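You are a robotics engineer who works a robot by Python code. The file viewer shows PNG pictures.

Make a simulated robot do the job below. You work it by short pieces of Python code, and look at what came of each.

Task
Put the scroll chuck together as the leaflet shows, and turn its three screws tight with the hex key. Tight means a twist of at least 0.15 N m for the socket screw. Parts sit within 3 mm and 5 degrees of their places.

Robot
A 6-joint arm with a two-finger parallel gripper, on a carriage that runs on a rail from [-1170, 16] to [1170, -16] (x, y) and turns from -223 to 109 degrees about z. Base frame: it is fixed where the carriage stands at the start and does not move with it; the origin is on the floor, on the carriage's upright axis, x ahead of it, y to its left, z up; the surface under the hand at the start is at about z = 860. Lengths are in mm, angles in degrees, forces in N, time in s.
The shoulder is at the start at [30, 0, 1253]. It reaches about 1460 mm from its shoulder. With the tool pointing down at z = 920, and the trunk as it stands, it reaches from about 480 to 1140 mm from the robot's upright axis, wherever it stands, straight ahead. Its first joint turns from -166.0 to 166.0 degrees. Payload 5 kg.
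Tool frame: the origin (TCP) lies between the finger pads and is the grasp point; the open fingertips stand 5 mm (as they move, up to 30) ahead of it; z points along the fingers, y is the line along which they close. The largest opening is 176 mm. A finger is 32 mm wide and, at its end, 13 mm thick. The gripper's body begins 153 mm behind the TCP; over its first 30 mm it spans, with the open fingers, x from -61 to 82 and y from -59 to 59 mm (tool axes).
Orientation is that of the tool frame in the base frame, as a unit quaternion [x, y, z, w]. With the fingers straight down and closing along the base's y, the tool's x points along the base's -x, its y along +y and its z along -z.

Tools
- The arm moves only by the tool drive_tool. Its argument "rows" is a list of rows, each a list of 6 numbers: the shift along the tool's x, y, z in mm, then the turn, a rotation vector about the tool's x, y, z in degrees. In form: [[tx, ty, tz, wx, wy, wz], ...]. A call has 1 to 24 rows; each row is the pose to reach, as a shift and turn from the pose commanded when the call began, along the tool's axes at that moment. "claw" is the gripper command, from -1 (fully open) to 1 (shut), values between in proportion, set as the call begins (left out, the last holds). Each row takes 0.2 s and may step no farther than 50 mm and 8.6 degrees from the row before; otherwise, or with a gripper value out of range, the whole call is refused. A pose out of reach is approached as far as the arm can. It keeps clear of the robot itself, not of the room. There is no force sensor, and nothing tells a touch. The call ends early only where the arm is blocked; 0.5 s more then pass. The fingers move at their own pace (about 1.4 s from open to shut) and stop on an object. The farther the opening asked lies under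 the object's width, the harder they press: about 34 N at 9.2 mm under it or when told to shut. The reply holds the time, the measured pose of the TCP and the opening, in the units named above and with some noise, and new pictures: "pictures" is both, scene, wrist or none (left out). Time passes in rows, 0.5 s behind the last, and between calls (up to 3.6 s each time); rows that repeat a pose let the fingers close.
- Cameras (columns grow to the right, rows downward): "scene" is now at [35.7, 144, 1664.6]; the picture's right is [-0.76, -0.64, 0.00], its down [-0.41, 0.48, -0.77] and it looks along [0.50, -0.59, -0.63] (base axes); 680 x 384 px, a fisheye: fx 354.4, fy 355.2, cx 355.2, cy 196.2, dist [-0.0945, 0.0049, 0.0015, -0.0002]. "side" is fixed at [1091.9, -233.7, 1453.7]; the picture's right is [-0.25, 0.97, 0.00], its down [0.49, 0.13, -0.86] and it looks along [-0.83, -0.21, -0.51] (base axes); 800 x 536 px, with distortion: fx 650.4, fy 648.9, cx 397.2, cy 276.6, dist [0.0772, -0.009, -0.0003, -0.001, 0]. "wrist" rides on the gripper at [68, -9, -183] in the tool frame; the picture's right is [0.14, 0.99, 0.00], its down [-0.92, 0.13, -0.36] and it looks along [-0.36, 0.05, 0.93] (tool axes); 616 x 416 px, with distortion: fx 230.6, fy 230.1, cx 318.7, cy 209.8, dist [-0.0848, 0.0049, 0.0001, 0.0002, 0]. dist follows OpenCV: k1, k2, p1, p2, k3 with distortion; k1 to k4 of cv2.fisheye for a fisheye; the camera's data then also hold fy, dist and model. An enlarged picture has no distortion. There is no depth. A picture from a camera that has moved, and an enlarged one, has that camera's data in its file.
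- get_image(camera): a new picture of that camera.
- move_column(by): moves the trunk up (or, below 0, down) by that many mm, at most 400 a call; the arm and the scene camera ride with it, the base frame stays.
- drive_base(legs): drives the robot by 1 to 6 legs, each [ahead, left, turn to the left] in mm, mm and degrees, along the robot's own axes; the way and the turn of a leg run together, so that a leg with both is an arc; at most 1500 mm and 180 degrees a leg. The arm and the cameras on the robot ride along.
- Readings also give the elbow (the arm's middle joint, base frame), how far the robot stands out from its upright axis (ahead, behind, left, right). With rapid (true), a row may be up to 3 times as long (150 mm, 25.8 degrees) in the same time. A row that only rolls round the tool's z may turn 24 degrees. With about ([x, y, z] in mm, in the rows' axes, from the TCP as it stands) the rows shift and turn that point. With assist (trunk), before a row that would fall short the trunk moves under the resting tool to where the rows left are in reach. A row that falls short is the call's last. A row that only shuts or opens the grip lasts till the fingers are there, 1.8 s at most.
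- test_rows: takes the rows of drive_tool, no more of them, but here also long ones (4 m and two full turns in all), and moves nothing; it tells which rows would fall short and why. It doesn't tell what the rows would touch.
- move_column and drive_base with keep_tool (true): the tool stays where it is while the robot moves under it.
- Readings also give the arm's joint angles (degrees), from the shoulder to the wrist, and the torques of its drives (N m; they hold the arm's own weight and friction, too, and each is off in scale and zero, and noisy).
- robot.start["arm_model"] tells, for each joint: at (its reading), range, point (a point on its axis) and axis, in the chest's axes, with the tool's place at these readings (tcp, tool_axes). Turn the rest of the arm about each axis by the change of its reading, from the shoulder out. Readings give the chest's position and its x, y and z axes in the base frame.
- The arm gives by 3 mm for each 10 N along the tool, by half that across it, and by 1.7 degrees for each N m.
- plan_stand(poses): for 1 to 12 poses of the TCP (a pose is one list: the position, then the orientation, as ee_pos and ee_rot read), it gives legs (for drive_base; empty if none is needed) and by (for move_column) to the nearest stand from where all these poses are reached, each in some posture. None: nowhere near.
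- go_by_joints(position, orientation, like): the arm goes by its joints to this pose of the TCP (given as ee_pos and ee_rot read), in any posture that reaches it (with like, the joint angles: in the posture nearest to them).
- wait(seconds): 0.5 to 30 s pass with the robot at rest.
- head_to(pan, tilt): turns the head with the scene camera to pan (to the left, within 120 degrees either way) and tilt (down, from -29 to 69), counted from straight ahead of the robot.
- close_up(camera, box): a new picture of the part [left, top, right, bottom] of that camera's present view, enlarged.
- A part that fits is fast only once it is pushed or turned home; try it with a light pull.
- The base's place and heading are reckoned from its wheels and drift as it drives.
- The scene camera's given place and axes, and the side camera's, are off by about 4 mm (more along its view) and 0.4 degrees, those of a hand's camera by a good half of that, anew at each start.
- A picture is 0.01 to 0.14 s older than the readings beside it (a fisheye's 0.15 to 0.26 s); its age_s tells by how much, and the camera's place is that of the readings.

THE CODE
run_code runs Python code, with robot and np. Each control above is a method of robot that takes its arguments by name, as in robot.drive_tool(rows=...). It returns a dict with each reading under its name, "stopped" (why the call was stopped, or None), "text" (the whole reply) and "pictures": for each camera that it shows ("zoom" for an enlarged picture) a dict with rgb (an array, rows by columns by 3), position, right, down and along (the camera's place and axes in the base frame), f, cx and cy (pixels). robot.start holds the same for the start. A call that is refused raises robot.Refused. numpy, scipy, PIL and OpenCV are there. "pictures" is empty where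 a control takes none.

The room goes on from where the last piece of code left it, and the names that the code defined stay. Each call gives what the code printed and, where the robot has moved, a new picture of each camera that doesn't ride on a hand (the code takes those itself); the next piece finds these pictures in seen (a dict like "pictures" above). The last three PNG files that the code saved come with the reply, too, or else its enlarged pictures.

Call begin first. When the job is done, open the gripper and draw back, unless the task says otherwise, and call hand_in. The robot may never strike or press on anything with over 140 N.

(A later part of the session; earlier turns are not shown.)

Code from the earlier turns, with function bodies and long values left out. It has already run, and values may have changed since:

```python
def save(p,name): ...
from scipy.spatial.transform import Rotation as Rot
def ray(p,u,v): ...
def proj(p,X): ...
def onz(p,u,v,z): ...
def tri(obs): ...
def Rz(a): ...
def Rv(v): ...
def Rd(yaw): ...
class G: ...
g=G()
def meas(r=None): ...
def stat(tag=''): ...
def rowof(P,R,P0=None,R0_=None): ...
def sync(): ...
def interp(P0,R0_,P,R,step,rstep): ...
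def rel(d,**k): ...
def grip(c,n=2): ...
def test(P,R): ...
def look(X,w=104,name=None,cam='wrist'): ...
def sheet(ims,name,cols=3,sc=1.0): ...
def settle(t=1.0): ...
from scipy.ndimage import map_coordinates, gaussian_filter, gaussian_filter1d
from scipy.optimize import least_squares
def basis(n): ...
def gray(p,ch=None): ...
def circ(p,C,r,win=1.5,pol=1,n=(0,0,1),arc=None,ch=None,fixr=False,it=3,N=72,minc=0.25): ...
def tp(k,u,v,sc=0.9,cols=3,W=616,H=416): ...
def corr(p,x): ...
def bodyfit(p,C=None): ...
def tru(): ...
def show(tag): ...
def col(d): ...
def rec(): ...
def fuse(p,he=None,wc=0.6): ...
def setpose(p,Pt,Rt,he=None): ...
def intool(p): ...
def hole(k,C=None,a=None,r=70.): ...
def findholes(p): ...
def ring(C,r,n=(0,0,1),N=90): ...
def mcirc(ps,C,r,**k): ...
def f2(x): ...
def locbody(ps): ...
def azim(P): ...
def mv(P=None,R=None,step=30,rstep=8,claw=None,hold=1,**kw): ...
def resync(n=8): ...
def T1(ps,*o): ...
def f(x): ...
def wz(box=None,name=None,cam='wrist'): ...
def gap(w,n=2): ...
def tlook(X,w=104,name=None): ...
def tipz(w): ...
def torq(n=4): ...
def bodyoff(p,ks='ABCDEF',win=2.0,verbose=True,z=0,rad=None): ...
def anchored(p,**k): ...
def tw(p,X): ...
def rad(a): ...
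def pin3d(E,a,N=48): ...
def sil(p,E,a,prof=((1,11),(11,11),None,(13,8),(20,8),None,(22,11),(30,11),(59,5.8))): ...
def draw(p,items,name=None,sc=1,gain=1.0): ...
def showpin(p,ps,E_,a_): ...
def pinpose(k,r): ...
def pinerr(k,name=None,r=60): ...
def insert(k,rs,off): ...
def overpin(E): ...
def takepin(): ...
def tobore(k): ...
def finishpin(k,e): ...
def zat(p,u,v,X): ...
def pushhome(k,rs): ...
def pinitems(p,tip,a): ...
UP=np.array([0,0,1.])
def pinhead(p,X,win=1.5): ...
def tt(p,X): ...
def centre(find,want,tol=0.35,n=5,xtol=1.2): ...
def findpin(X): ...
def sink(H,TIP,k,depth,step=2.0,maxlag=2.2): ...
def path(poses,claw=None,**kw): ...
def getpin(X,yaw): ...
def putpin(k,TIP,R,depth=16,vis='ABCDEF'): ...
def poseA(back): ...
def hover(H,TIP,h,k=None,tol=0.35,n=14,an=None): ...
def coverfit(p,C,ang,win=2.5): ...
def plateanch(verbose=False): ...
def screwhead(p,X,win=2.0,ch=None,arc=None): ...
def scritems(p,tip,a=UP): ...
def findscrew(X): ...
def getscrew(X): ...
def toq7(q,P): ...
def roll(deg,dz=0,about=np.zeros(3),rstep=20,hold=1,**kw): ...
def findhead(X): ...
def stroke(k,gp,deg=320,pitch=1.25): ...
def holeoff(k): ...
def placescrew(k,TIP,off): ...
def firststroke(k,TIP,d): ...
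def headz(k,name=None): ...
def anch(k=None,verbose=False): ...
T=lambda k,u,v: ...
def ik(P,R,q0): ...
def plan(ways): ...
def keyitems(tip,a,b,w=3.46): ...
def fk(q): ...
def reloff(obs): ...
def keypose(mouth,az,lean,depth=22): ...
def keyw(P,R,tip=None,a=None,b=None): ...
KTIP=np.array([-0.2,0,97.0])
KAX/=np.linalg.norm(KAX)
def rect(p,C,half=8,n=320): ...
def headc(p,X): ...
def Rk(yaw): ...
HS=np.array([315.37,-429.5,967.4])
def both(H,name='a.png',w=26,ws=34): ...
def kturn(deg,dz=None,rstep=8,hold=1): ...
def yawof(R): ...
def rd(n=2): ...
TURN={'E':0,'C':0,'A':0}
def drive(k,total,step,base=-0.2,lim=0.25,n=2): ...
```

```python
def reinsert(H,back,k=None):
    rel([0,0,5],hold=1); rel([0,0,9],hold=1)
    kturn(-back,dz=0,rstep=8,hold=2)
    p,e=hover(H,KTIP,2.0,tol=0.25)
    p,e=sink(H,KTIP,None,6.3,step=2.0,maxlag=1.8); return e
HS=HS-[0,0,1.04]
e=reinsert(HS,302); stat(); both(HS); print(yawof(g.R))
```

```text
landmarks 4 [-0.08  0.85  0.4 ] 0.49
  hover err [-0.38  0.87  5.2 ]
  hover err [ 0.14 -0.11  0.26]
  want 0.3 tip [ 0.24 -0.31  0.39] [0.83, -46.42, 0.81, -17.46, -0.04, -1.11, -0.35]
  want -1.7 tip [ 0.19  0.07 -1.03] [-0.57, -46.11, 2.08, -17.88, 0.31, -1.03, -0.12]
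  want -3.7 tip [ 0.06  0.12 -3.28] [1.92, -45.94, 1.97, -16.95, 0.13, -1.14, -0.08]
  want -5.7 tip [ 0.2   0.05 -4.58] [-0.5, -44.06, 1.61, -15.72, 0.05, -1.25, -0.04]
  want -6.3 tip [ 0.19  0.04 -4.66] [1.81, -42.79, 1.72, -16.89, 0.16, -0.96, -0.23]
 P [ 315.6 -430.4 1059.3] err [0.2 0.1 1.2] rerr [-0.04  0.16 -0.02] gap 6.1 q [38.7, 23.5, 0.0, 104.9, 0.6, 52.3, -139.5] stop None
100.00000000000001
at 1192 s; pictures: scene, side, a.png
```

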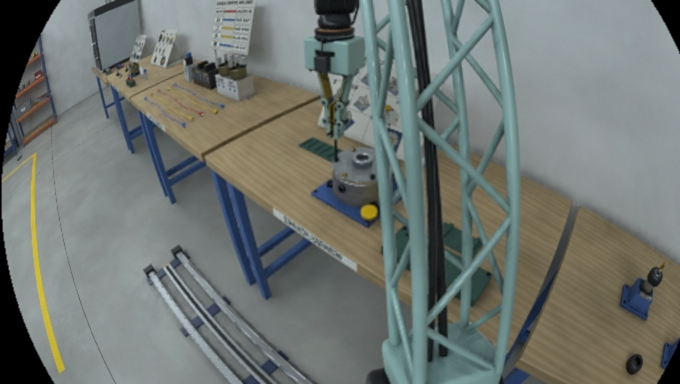

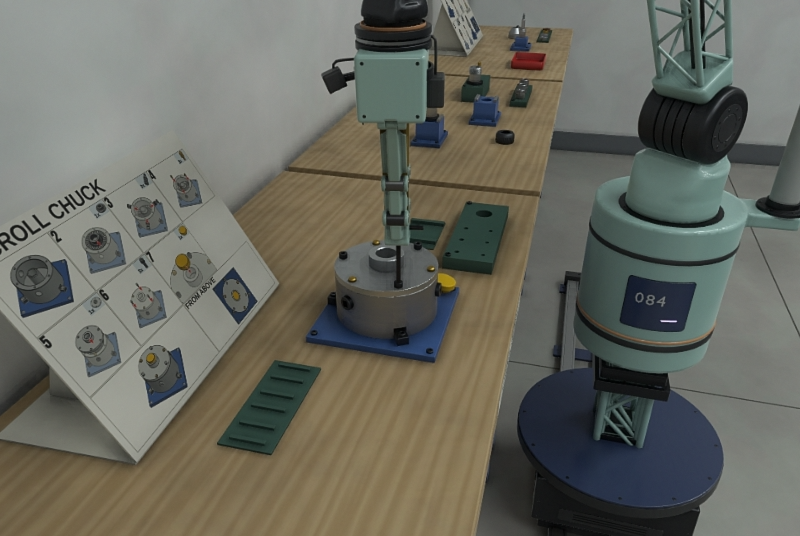

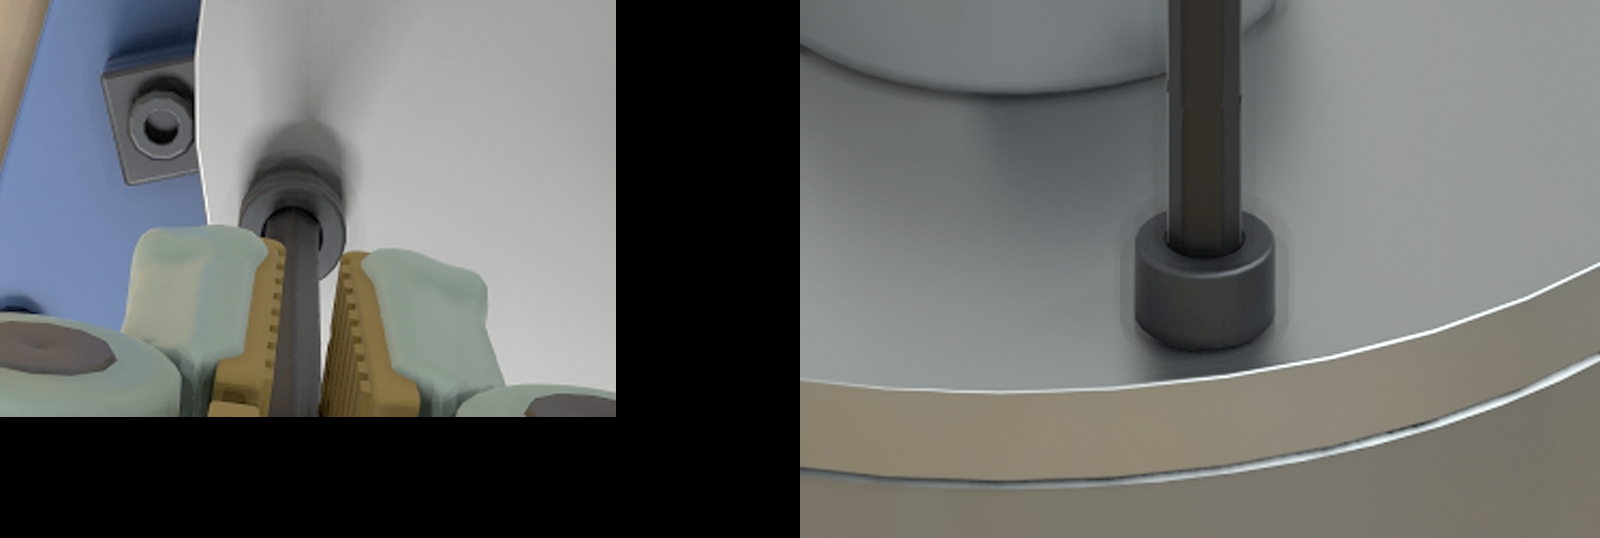

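```python
drive('E',200,5,base=-0.22,lim=0.22)
both(HS); stat()
```

```text
E 305 t7 -0.20 gap 6.10 lag -0.06 q7 -134.4 t2 -43.9
E 310 t7 -0.32 gap 6.10 lag -0.16 q7 -129.3 t2 -44.0
E 315 t7 -0.26 gap 6.10 lag -0.19 q7 -124.3 t2 -43.8
E 320 t7 -0.32 gap 6.10 lag -0.02 q7 -119.7 t2 -45.1
E 325 t7 -0.08 gap 6.10 lag -0.12 q7 -114.5 t2 -44.1
E 330 t7 -0.32 gap 6.10 lag -0.20 q7 -109.4 t2 -42.5
E 335 t7 -0.33 gap 6.10 lag -0.07 q7 -104.8 t2 -43.9
E 340 t7 -0.35 gap 6.10 lag -0.20 q7 -99.6 t2 -43.5
E 345 t7 -0.23 gap 6.10 lag -0.10 q7 -94.8 t2 -43.3
E 350 t7 -0.33 gap 6.10 lag -0.20 q7 -89.6 t2 -42.4
E 355 t7 -0.30 gap 6.10 lag -0.33 q7 -84.5 t2 -43.0
E 360 t7 -0.33 gap 6.10 lag 0.13 q7 -80.0 t2 -42.5
E 365 t7 -0.20 gap 6.10 lag 0.02 q7 -74.8 t2 -43.8
E 370 t7 -0.24 gap 6.10 lag -0.20 q7 -69.5 t2 -43.7
E 375 t7 -0.33 gap 6.10 lag -0.11 q7 -64.5 t2 -42.9
E 380 t7 -0.09 gap 6.10 lag -0.13 q7 -59.5 t2 -44.7
E 385 t7 -0.17 gap 6.10 lag -0.18 q7 -54.5 t2 -43.9
E 390 t7 -0.30 gap 6.10 lag -0.36 q7 -49.3 t2 -41.8
E 395 t7 -0.27 gap 6.10 lag -0.13 q7 -44.5 t2 -43.4
E 400 t7 -0.14 gap 6.10 lag -0.23 q7 -39.3 t2 -42.3
E 405 t7 -0.20 gap 6.10 lag -0.21 q7 -34.2 t2 -40.9
E 410 t7 -0.21 gap 6.10 lag -0.16 q7 -29.2 t2 -42.6
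E 415 t7 -0.10 gap 6.10 lag -0.00 q7 -24.4 t2 -42.5
E 420 t7 -0.32 gap 6.10 lag -0.16 q7 -19.2 t2 -41.2
E 425 t7 -0.21 gap 6.10 lag -0.29 q7 -13.9 t2 -41.7
E 430 t7 -0.27 gap 6.10 lag 0.15 q7 -9.4 t2 -42.4
E 435 t7 -0.27 gap 6.10 lag 0.02 q7 -3.8 t2 -41.8
E 440 t7 -0.16 gap 6.10 lag -0.06 q7 1.6 t2 -41.0
E 445 t7 -0.14 gap 6.10 lag -0.23 q7 7.3 t2 -42.8
E 450 t7 -0.20 gap 6.10 lag -0.16 q7 11.9 t2 -45.1
E 455 t7 -0.16 gap 6.10 lag -0.28 q7 17.2 t2 -43.5
E 460 t7 -0.32 gap 6.10 lag -0.08 q7 22.1 t2 -42.8
E 465 t7 -0.23 gap 6.10 lag -0.30 q7 27.4 t2 -46.6
E 470 t7 -0.15 gap 6.10 lag -0.05 q7 32.4 t2 -42.7
E 475 t7 -0.12 gap 6.10 lag -0.25 q7 38.0 t2 -44.7
E 480 t7 -0.01 gap 6.10 lag -0.18 q7 42.8 t2 -43.2
E 485 t7 -0.11 gap 6.10 lag -0.26 q7 47.6 t2 -43.4
E 490 t7 -0.20 gap 6.10 lag -0.28 q7 52.8 t2 -43.0
E 495 t7 -0.01 gap 6.10 lag -0.19 q7 57.9 t2 -45.0
E 500 t7 -0.21 gap 6.10 lag 0.10 q7 63.0 t2 -43.3
 P [ 315.7 -426.5 1058.6] err [0.3 0.5 1.2] rerr [-0.29  0.19  0.02] gap 6.1 q [37.6, 22.8, 0.0, 106.3, -1.6, 50.5, 63.0] stop None
at 1235 s; pictures: scene, side, a.png
```

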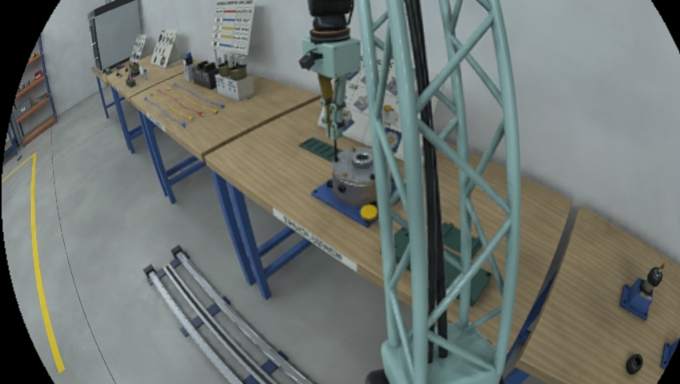

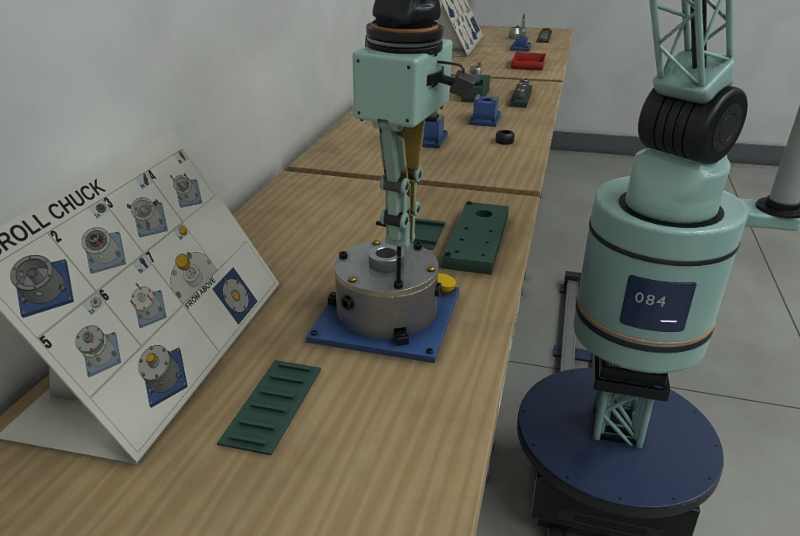

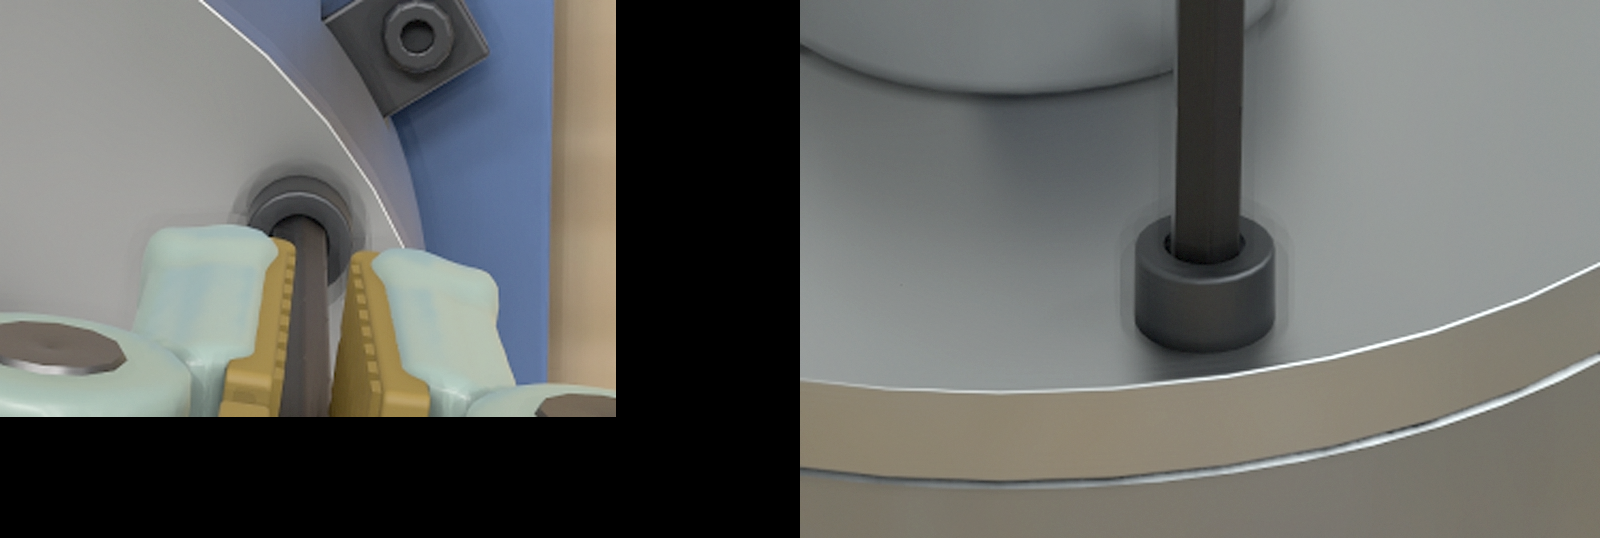

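```python
m=rd(10); print('now',m.round(2))
pa=tlook([-10,0,10],104)
for i in range(8):
    kturn(5,dz=0); TURN['E']+=5; m=rd(8); print(TURN['E'],m.round(2))
    if m[0]>0.15 or m[1]>6.4: break
pb=tlook([-10,0,10],104); ps=look(HS+[0,0,1],34,None,'side')
f=lambda r:np.clip(255*(r/255.)**0.7*1.15,0,255).astype(np.uint8)
sheet([f(pa['rgb']),f(pb['rgb']),f(ps['rgb'])],'a.png',2,1.0)
```

```text
now [ -0.16   6.1    0.01  63.09 -43.21]
505 [ -0.11   6.1    0.05  67.96 -45.09]
510 [ -0.02   6.1    0.07  73.08 -45.19]
515 [ -0.14   6.1   -0.1   78.06 -44.87]
520 [ -0.11   6.1    0.03  82.91 -43.85]
525 [ -0.12   6.1   -0.15  88.09 -43.22]
530 [ -0.04   6.1    0.18  92.81 -43.78]
535 [ -0.04   6.1    0.05  97.98 -45.23]
540 [ -0.01   6.1    0.01 102.85 -45.4 ]
at 1273 s; pictures: scene, side, a.png
```

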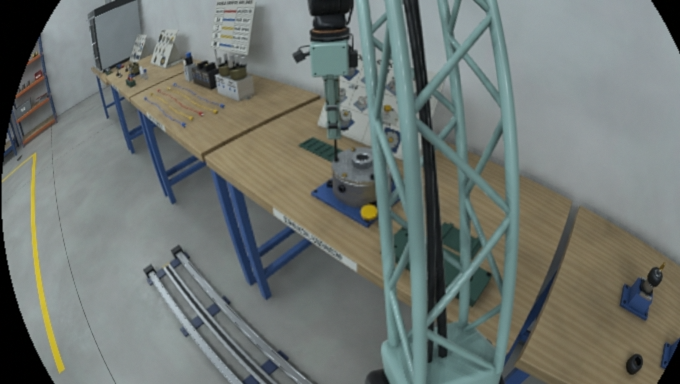

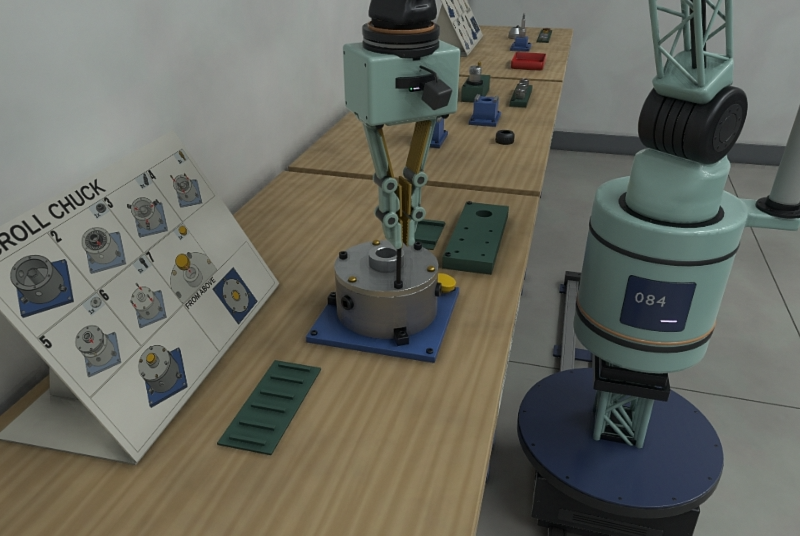

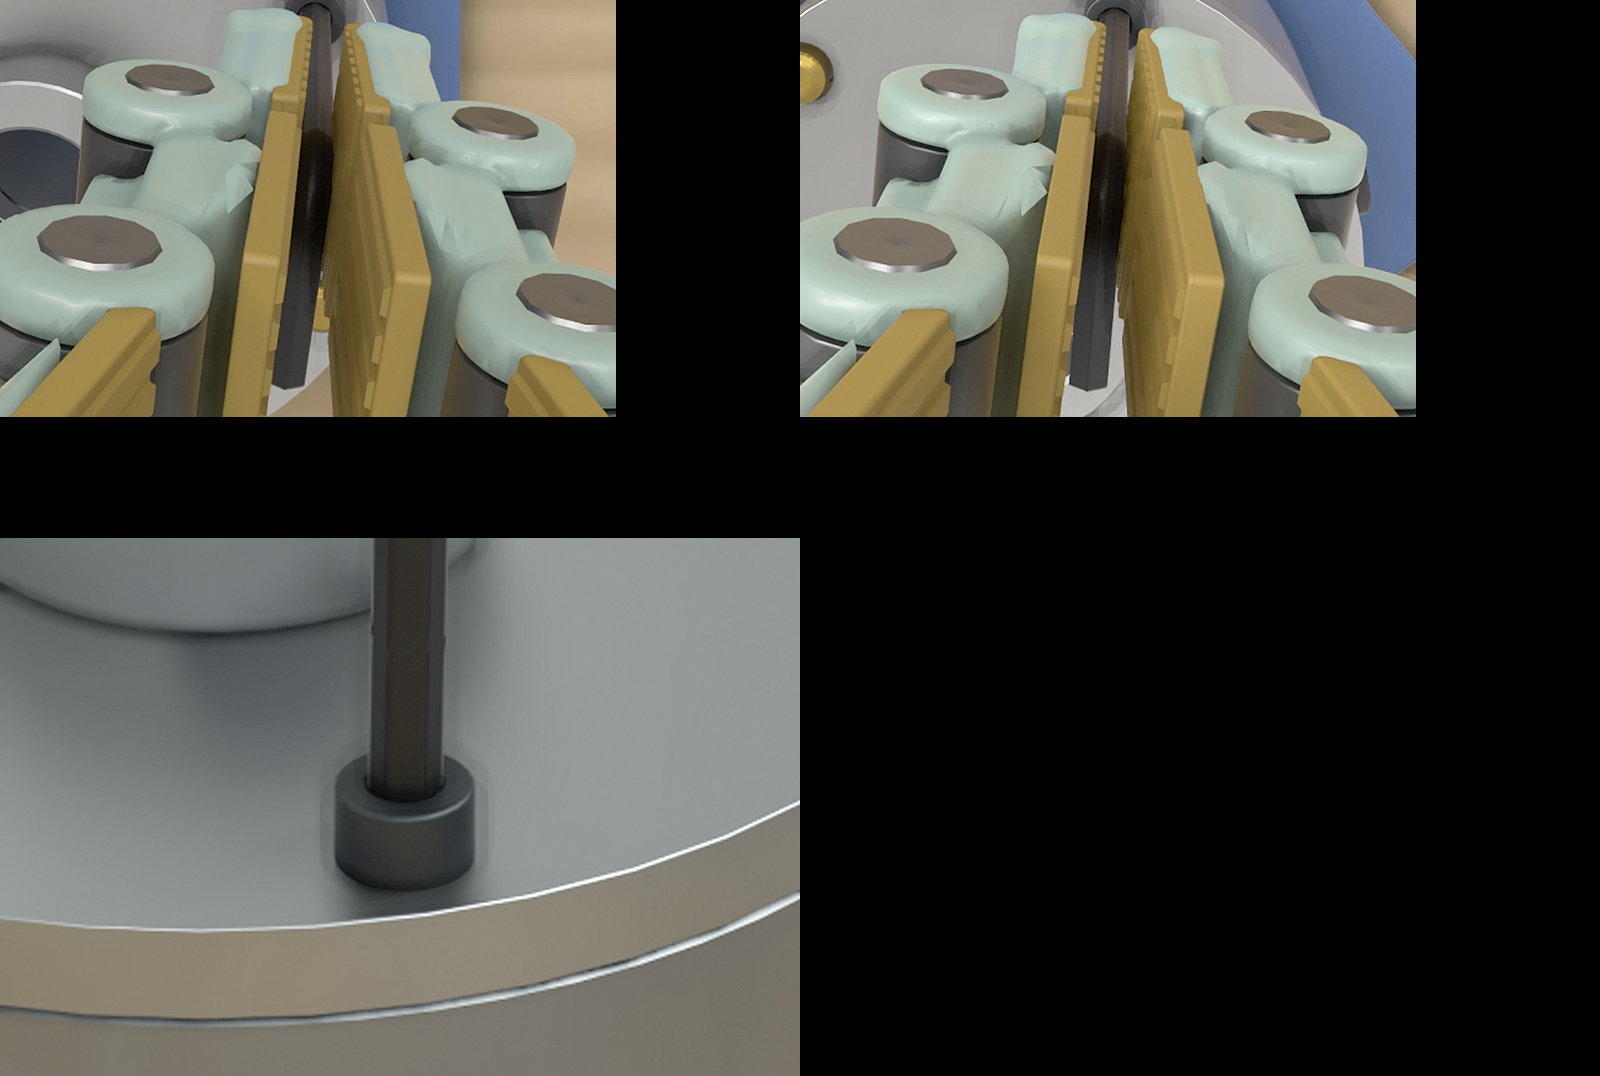

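```python
for i in range(6):
    kturn(10,dz=0); TURN['E']+=10; m=rd(10); print(TURN['E'],m.round(2))
    if m[0]>0.08 or m[1]>6.4 or m[3]>157: break
both(HS); headz('E')
```

```text
550 [  0.1    6.4   -0.17 112.94 -44.06]
E gap under head -0.53 side off [-0.04  0.18] (0.058204084599139616, 0.6944444444444444)
at 1278 s; pictures: scene, side, a.png
```

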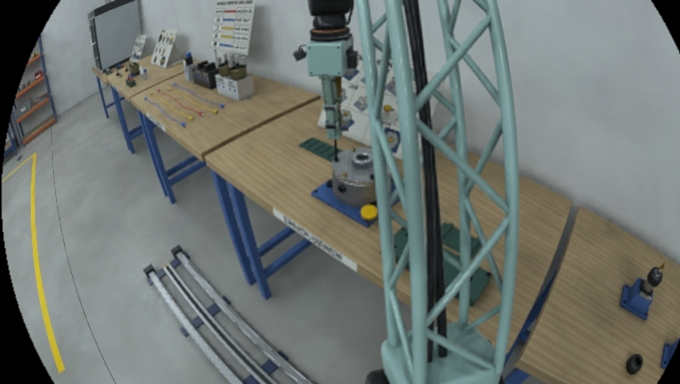

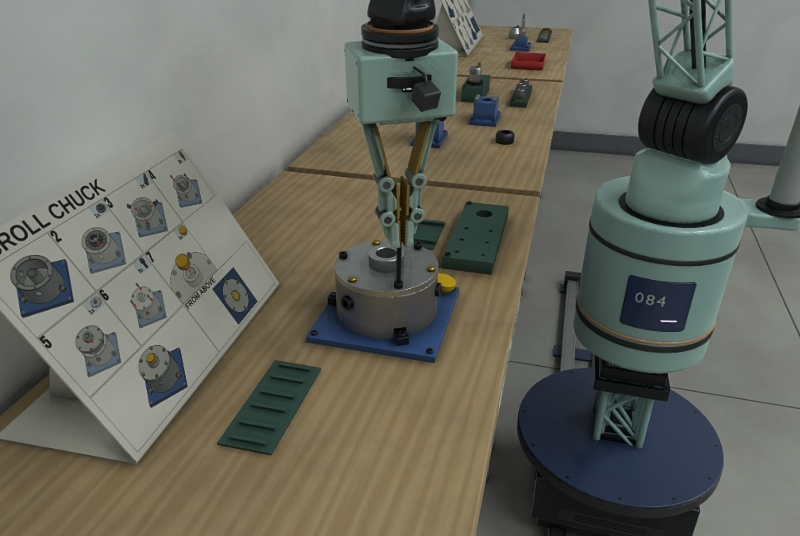

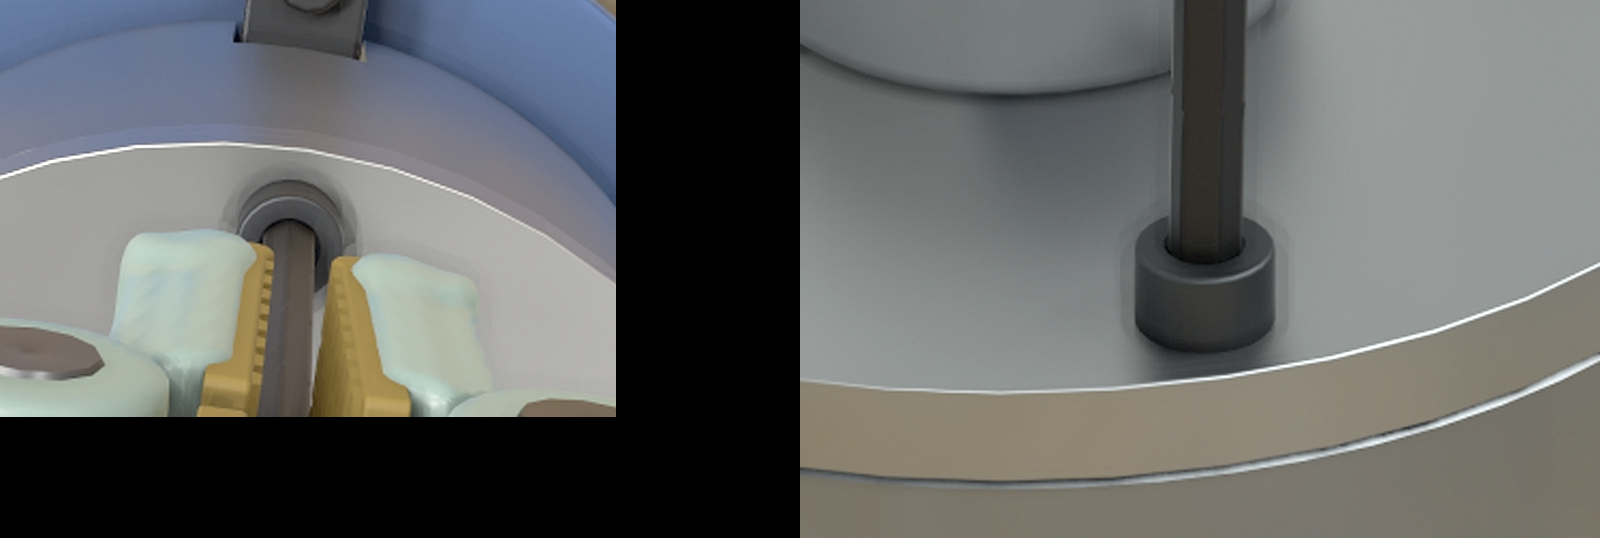

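```python
print('loaded',rd(12).round(2))
kturn(-3,dz=0); print('eased',rd(12).round(2))
rel([0,0,4],hold=1); rel([0,0,4],hold=1); rel([0,0,14],hold=2); print('free',rd(12).round(2)); stat()
p=tlook(KTIP,40); ps=look(g.P+g.R@(KTIP+[0,0,-8]),70,None,'side'); p0=anch()
sheet([draw(intool(p),keyw(np.zeros(3),np.eye(3),KTIP,KAX)[2:],None,1,1.5),draw(ps,keyw(*p0['tool'],KTIP,KAX),None,1,1.5)],'a.png',2,1.0)
headz('E'); print(yawof(g.R))
```

```text
loaded [  0.03   6.3   -0.2  113.   -43.79]
eased [ -0.18   6.    -0.3  110.2  -44.85]
free [ -0.22   6.    -0.23 110.1  -45.13]
 P [ 317.1 -427.2 1078.7] err [ 0.5  0.6 -0.7] rerr [-0.19  0.34 -0.23] gap 6.0 q [37.6, 22.3, 0.0, 104.1, -1.3, 54.1, 110.1] stop None
E gap under head -0.48 side off [-0.04  0.18] (0.05879617102824897, 1.0)
-146.99999999999997
at 1298 s; pictures: scene, side, a.png
```

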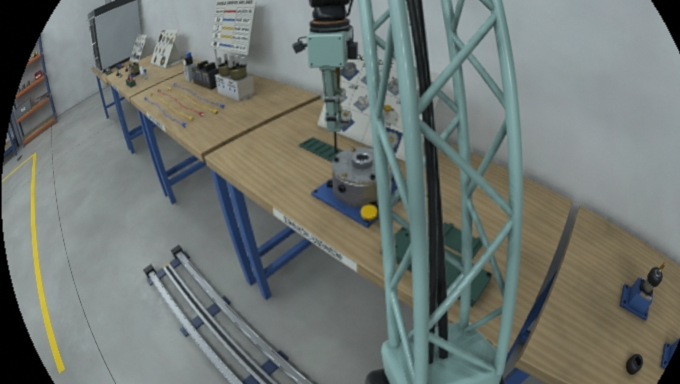

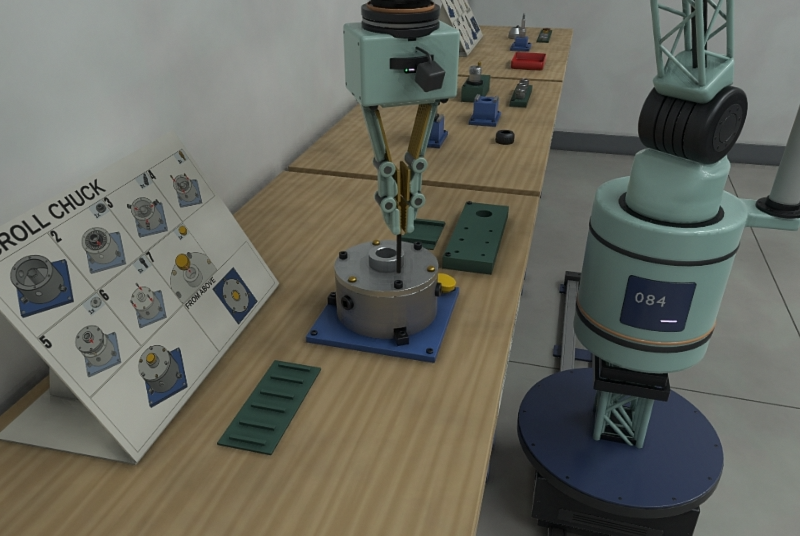

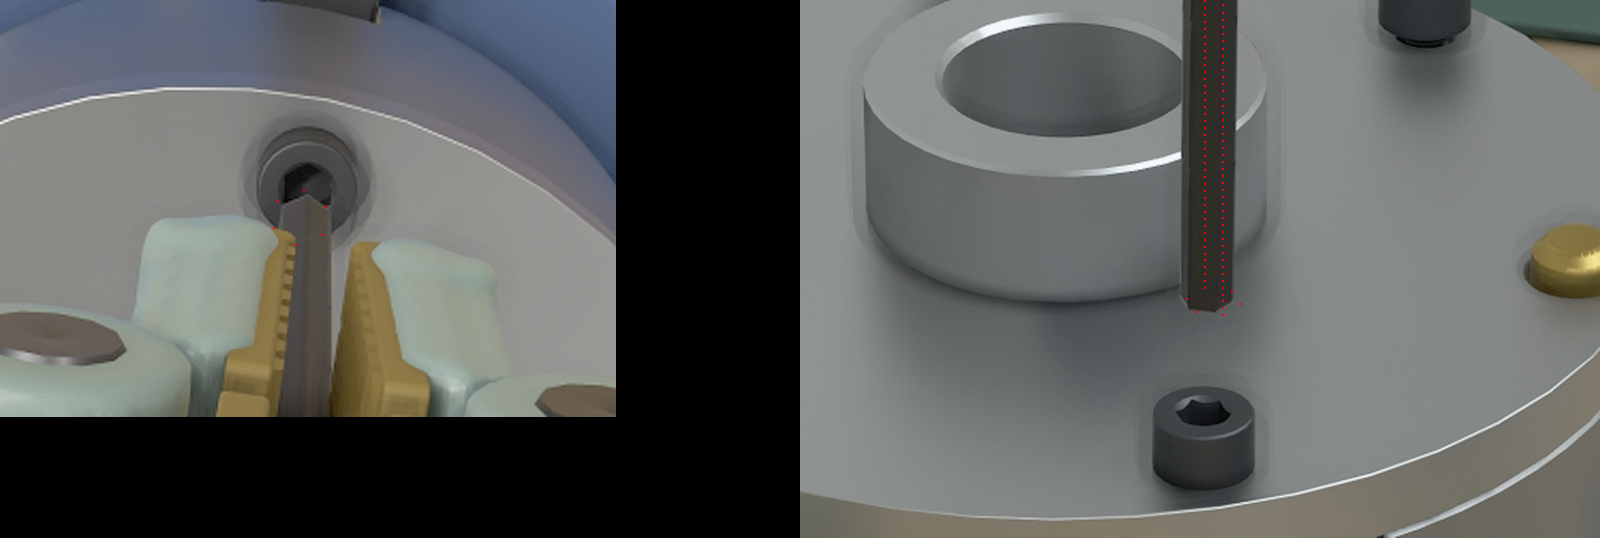

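```python
def keyline(ps,P,R,hs=np.arange(3,34,2.)):
    "silhouette centre of the key in the side picture: list of (height above tip, pixel)"
    im=gaussian_filter(gray(ps,None),0.8); out=[]
    for h in hs:
        X=P+R@(KTIP-KAX*h); t=np.cross(X-ps['position'],UP); t/=np.linalg.norm(t)
        s=np.linspace(-6,6,241); uv=proj(ps,X+s[:,None]*t)
        if uv.min()<1 or uv[:,1].max()>im.shape[0]-2: continue
        I=map_coordinates(im,[uv[:,1],uv[:,0]],order=3); d=gaussian_filter1d(I,2,order=1)
        a=d[:110].argmin(); b=130+d[130:].argmax()
        if 5.6<s[b]-s[a]<7.3: out.append((h,t,t@X+(s[a]+s[b])/2))
    return out
def fitkey(D):
    def ff(x):
        r=[]
        for (P,R),L in D:
            for h,t,v in L:
                X=P+R@np.array([x[0]-x[2]*h,x[1]-x[3]*h,KTIP[2]-h]); r.append(t@X-v+x[4])
        return np.array(r)
    s=least_squares(ff,[KTIP[0],KTIP[1],KAX[0],KAX[1],0],loss='soft_l1',f_scale=0.1); return s.x,s.fun.std()
D=[];KS=[];KV=[]
for i in range(4):
    if i: kturn(-90 if i<3 else -85,dz=0,hold=3); settle(0.5)
    p0=anch(); ps=look(g.P+g.R@(KTIP+[0,0,-12]),70,None,'side'); D.append((p0['tool'],keyline(ps,*p0['tool']))); KS.append(ps); KV.append((p0,tlook(KTIP,40)))
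x,r=fitkey(D); print(x.round(3),r,[len(d[1]) for d in D])
KTIP=np.array([x[0],x[1],96.8]); KAX=np.array([x[2],x[3],1]); KAX/=np.linalg.norm(KAX)
sheet([draw(s,keyw(*v[0]['tool'],KTIP,KAX),None,1,1.5)[:400,200:620] for s,v in zip(KS,KV)]+[draw(intool(v[1]),keyw(np.zeros(3),np.eye(3),KTIP,KAX)[2:],None,1,1.5)[:400,100:520] for v in KV],'a.png',4,1.0); stat()
```

```text
[-0.82  0.69  0.01  0.01  0.01] 0.11933409743781495 [16, 16, 16, 16]
 P [ 317.6 -430.  1079.7] err [1.6 0.3 0.3] rerr [-0.1   0.08 -0.26] gap 6.0 q [38.5, 22.6, 0.0, 103.6, 0.5, 54.7, -156.8] stop None
at 1309 s; pictures: scene, side, a.png
```

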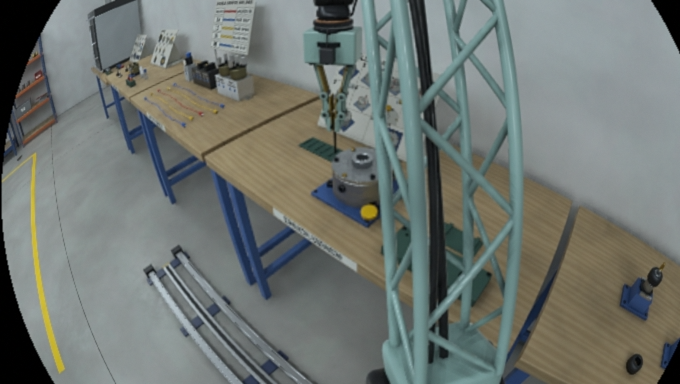

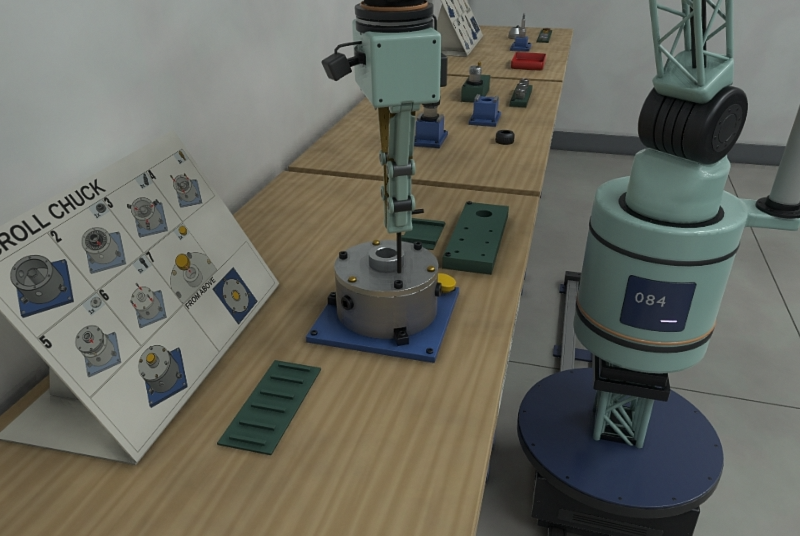

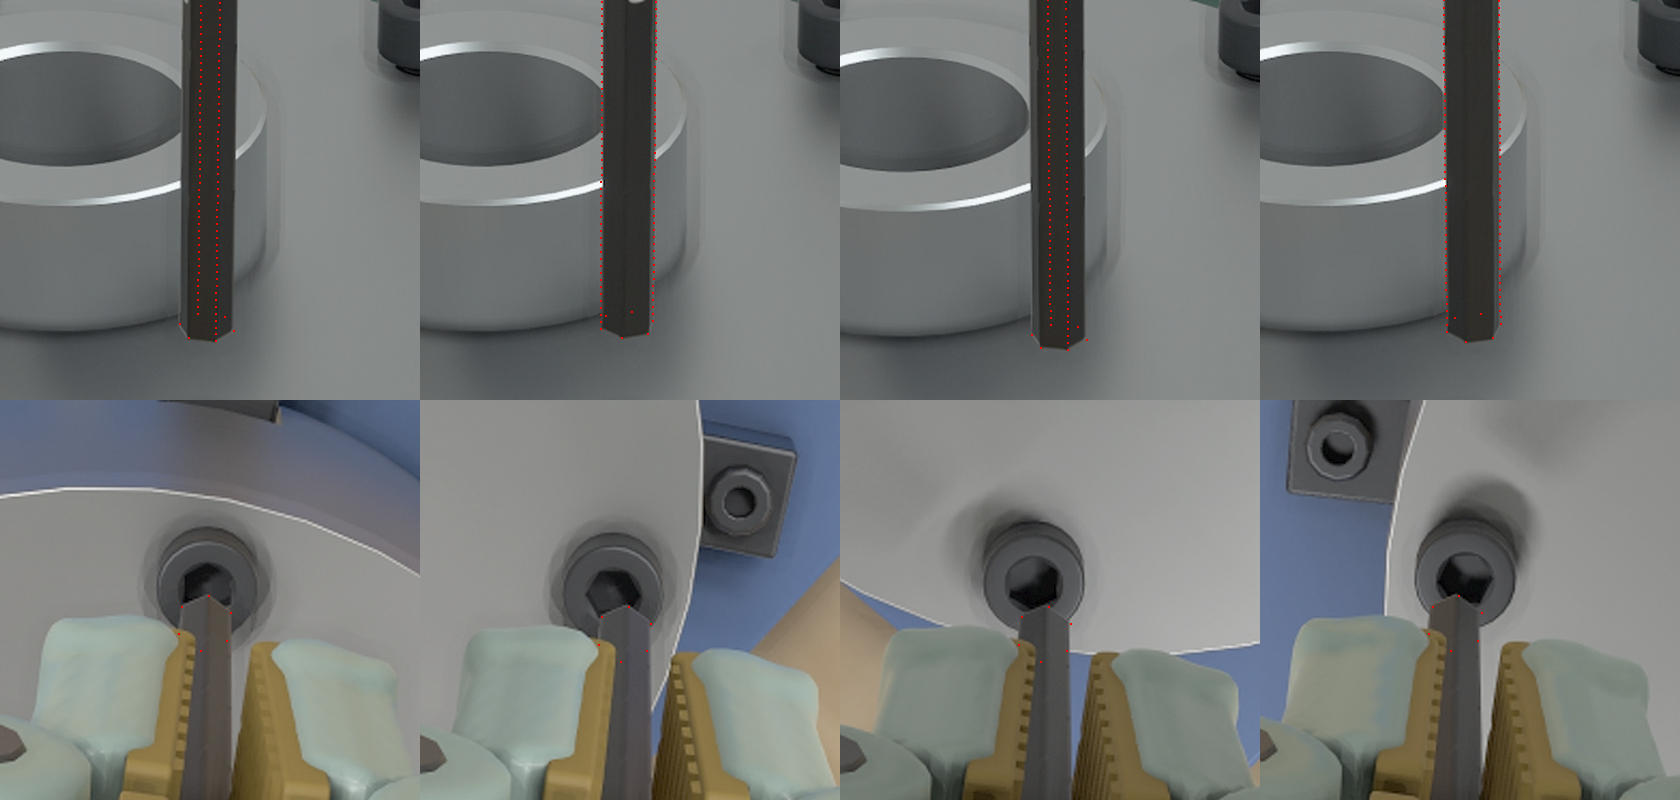

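```python
def Rk(yaw):
    return Rd(yaw)@Rot.from_rotvec(np.cross(KAX,[0,0,1])).as_matrix()
print(Rk(50)@KAX)
def goscrew(k,yaw,top):
    H=hole(k)+[0,0,18+top]
    rel([0,0,1100-g.P[2]],hold=0)
    R=Rk(yaw); mv(np.r_[H[:2],1100],R,step=25,hold=1)
    mv(H+[0,0,26]-R@KTIP,R,step=12,hold=3); settle(0.5)
    ims=[];Cs=[]
    for i in range(3):
        if i: kturn(110,dz=0,hold=3); settle(0.5)
        p0=anch(None,True); q=setpose(look(H,40),*p0['tool'])
        c=circ(q,H,3.5,1.2,pol=1,it=3); c2=headc(q,H); print(c[0]-H,c[1:],c2[0]-H,c2[3]); Cs.append(c2[0])
        ims.append(rect(q,H))
    ps=look(H,24,None,'side'); ims.append(rect(ps,H))
    sheet([np.clip(255*(r/255.)**0.6*1.3,0,255).astype(np.uint8) for r in ims],'a.png',2,1.5); stat()
    return H,np.mean(Cs,0)
HC0,HC1=goscrew('C',100,1.2); print(HC0,HC1)
```

```text
[-0. -0. -1.]
landmarks 7 [-0.55 -1.05 -0.57] 0.54
[-0.12 -0.11  0.  ] (np.float64(3.766889853458346), 0.029192424834274755, 0.9027777777777778) [-0.11 -0.2   0.  ] 0.7352941176470589
landmarks 2 [-0.41  0.19  0.04] 0.33
[-0.49 -0.39  0.  ] (np.float64(3.377807365232727), 0.09762161922421253, 0.8472222222222222) [-0.15 -0.29  0.  ] 0.6764705882352942
landmarks 5 [-0.25 -0.54 -0.24] 0.49
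[0.08 0.21 0.  ] (np.float64(3.306763840249925), 0.16526292811669885, 0.6666666666666666) [-0.17  0.06  0.  ] 0.6176470588235294
 P [ 195.  -425.3 1090.6] err [0.1 1.1 0.5] rerr [ 0.01  0.21 -0.41] gap 6.0 q [44.9, 14.8, 0.0, 114.6, -0.9, 51.0, 75.6] stop None
[ 194.08 -427.79  967.35] [ 193.94 -427.93  967.35]
at 1321 s; pictures: scene, side, a.png
```

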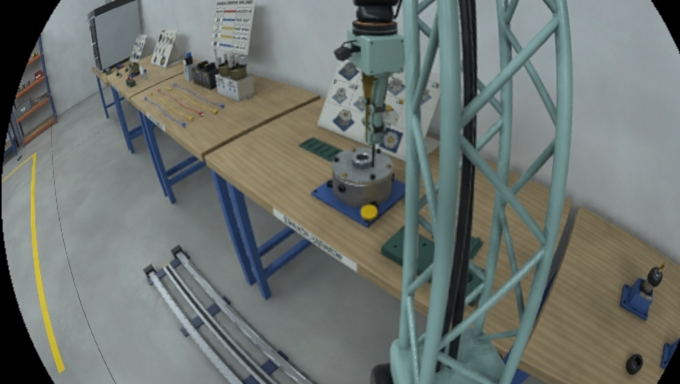

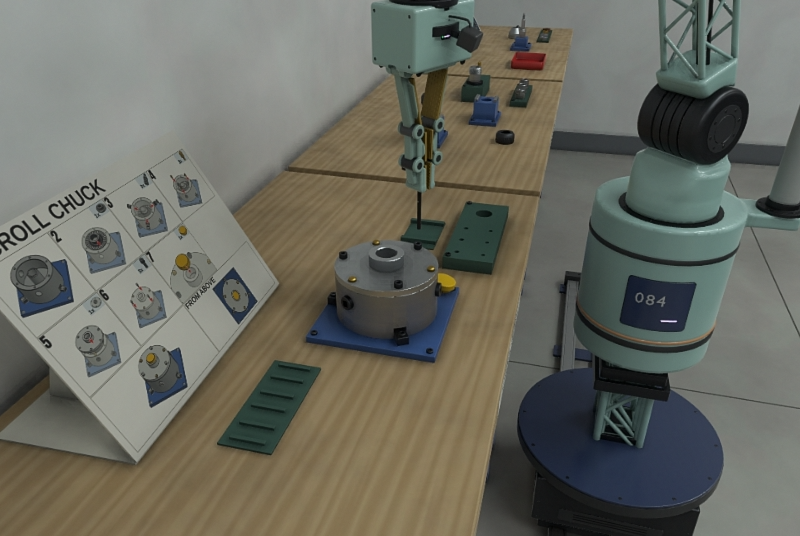

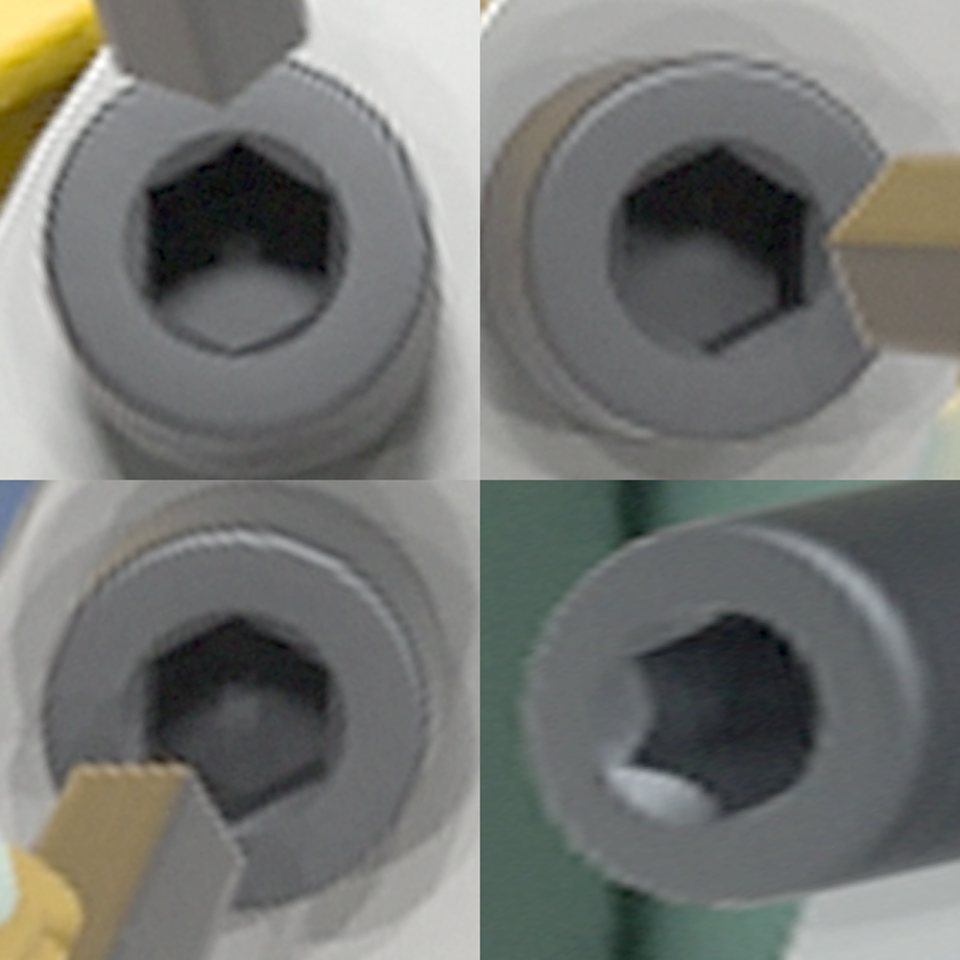

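```python
HS=np.array([194.0,-427.85,967.35])
kturn(-208,dz=0,hold=1); print(yawof(g.R))
mv(HS+[0,0,10]-Rk(88)@KTIP,Rk(88),step=8,hold=2)
p,e=hover(HS,KTIP,2.0,tol=0.25)
p,e=sink(HS,KTIP,None,6.3,step=2.0,maxlag=1.8); stat()
both(HS);
```

```text
88.00171998046825
landmarks 6 [0.8  1.06 0.44] 0.57
  hover err [1.05 1.   8.53]
  hover err [-0.78  0.17  0.6 ]
  hover err [-0.64  0.36 -0.39]
  hover err [0.28 0.22 0.41]
  hover err [0.11 0.   0.58]
  want 0.6 tip [0.22 0.06 0.82] [1.24, -36.19, 1.57, -16.18, 0.03, -1.02, -0.48]
  want -1.4 tip [-0.07  0.08 -1.1 ] [1.52, -38.74, 1.32, -16.87, 0.18, -1.0, -0.22]
  want -3.4 tip [-0.09  0.06 -3.12] [1.13, -37.17, 1.92, -17.86, 0.1, -0.8, -0.27]
  want -5.4 tip [-0.09  0.1  -4.23] [0.69, -36.57, 0.21, -15.08, 0.02, -1.01, -0.21]
  want -6.3 tip [-0.12  0.13 -4.27] [-0.84, -35.34, 1.87, -14.47, 0.08, -1.04, -0.23]
  lagging
 P [ 193.5 -429.  1060.5] err [0.  1.6 3.2] rerr [ 0.02  0.26 -0.11] gap 6.0 q [46.0, 16.5, 0.0, 116.7, 0.8, 47.0, -134.9] stop None
at 1335 s; pictures: scene, side, a.png
```

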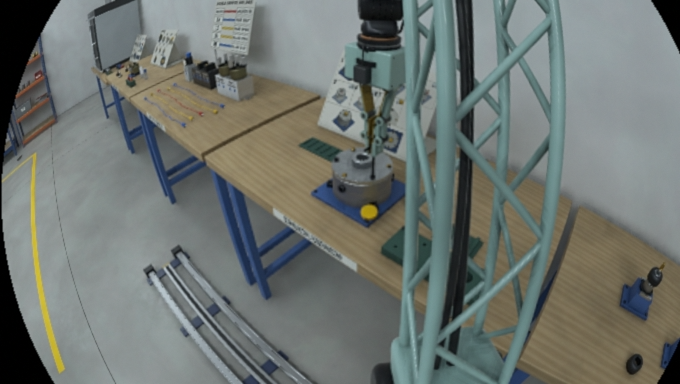

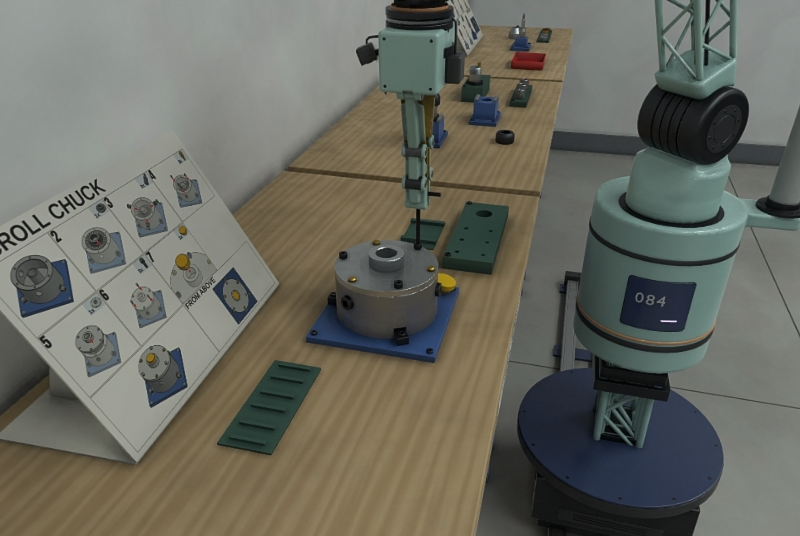

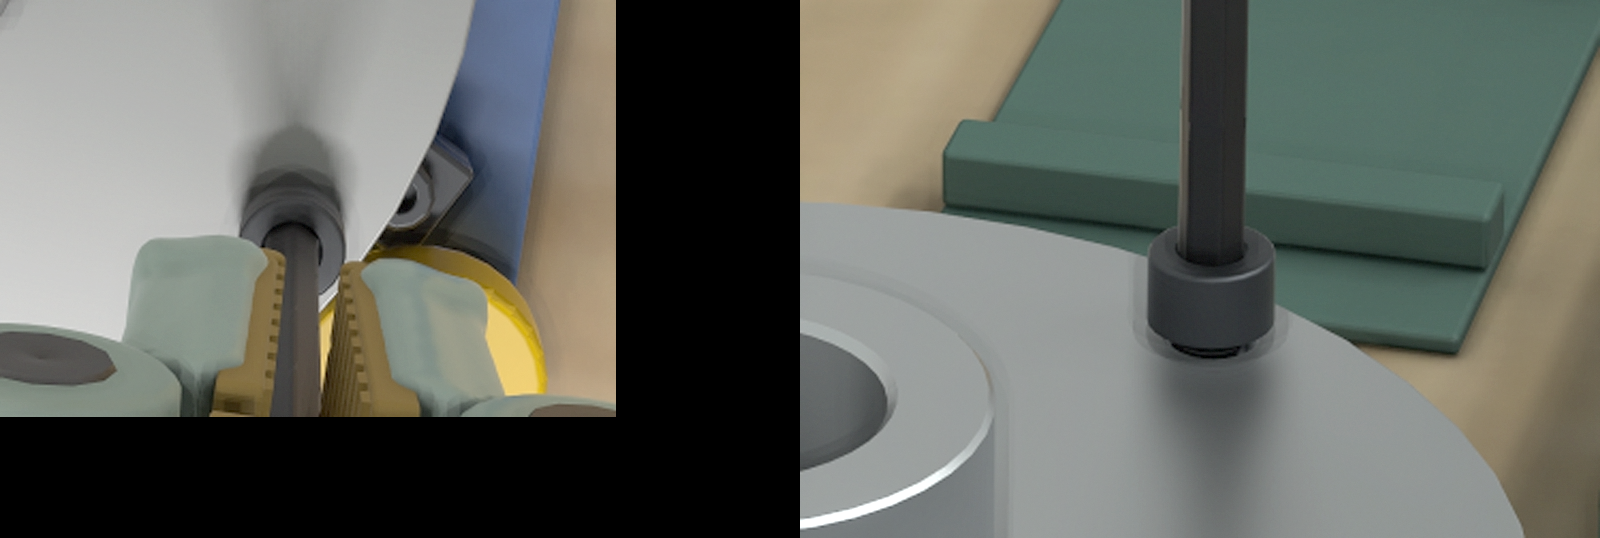

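```python
rel([0,0,0.6],hold=1)
r_=drive('C',300,20,base=-0.23,lim=0.25)
both(HS,'b.png'); stat()
if not r_:
    HS=HS-[0,0,1.25*TURN['C']/360]
    e=reinsert(HS,TURN['C']+2); stat(); both(HS); print(yawof(g.R))
```

```text
C 20 t7 -0.27 gap 6.00 lag -0.18 q7 -115.1 t2 -34.8
C 40 t7 -0.29 gap 6.00 lag 0.01 q7 -94.8 t2 -35.7
C 60 t7 -0.16 gap 6.00 lag -0.23 q7 -74.3 t2 -35.4
C 80 t7 -0.21 gap 6.00 lag -0.09 q7 -54.5 t2 -36.8
C 100 t7 -0.24 gap 6.00 lag -0.29 q7 -33.4 t2 -35.3
C 120 t7 -0.34 gap 6.00 lag -0.41 q7 -13.1 t2 -35.4
C 140 t7 -0.31 gap 6.00 lag -0.31 q7 7.2 t2 -34.5
C 160 t7 -0.10 gap 6.00 lag -0.34 q7 26.9 t2 -33.4
C 180 t7 -0.21 gap 6.00 lag -0.27 q7 47.3 t2 -33.5
C 200 t7 -0.32 gap 6.00 lag -0.17 q7 67.5 t2 -35.6
C 220 t7 -0.16 gap 6.00 lag -0.35 q7 87.4 t2 -34.8
C 240 t7 -0.29 gap 6.00 lag -0.23 q7 107.0 t2 -36.5
C 260 t7 -0.17 gap 6.00 lag -0.26 q7 127.2 t2 -33.2
C 280 t7 -0.24 gap 6.00 lag -0.40 q7 146.4 t2 -32.9
C 300 t7 -0.11 gap 6.00 lag -0.34 q7 165.8 t2 -33.9
 P [ 195.  -428.2 1059.5] err [0.1 1.7 2.6] rerr [-0.13 -0.2  -0.41] gap 6.0 q [45.7, 16.7, 0.0, 116.5, 0.4, 47.3, 166.0] stop None
landmarks 6 [-0.56  0.32 -0.26] 0.46
  hover err [ 0.18 -0.96  6.32]
  hover err [ 0.05  1.06 -0.11]
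  hover err [0.2  0.05 0.51]
  want 0.5 tip [ 0.06 -0.09  0.57] [0.9, -38.21, 1.67, -15.72, -0.03, -0.94, -0.33]
  want -1.5 tip [-0.39  0.11 -1.2 ] [1.76, -37.18, 1.73, -16.8, -0.07, -1.16, -0.23]
  want -3.5 tip [-0.3   0.12 -3.12] [1.19, -37.78, 2.18, -16.84, 0.27, -1.2, -0.2]
  want -5.5 tip [-0.37 -0.01 -4.38] [0.04, -36.06, 2.21, -15.37, 0.12, -1.2, -0.15]
  want -6.3 tip [-0.35 -0.02 -4.32] [1.32, -36.06, 1.65, -14.86, 0.23, -1.13, -0.2]
  lagging
 P [ 193.3 -429.6 1058.5] err [-0.1  0.7  2.1] rerr [0.   0.09 0.08] gap 6.0 q [46.0, 16.6, 0.0, 116.7, 0.7, 47.0, -136.8] stop None
90.00171998046825
at 1375 s; pictures: scene, side, b.png, a.png
```

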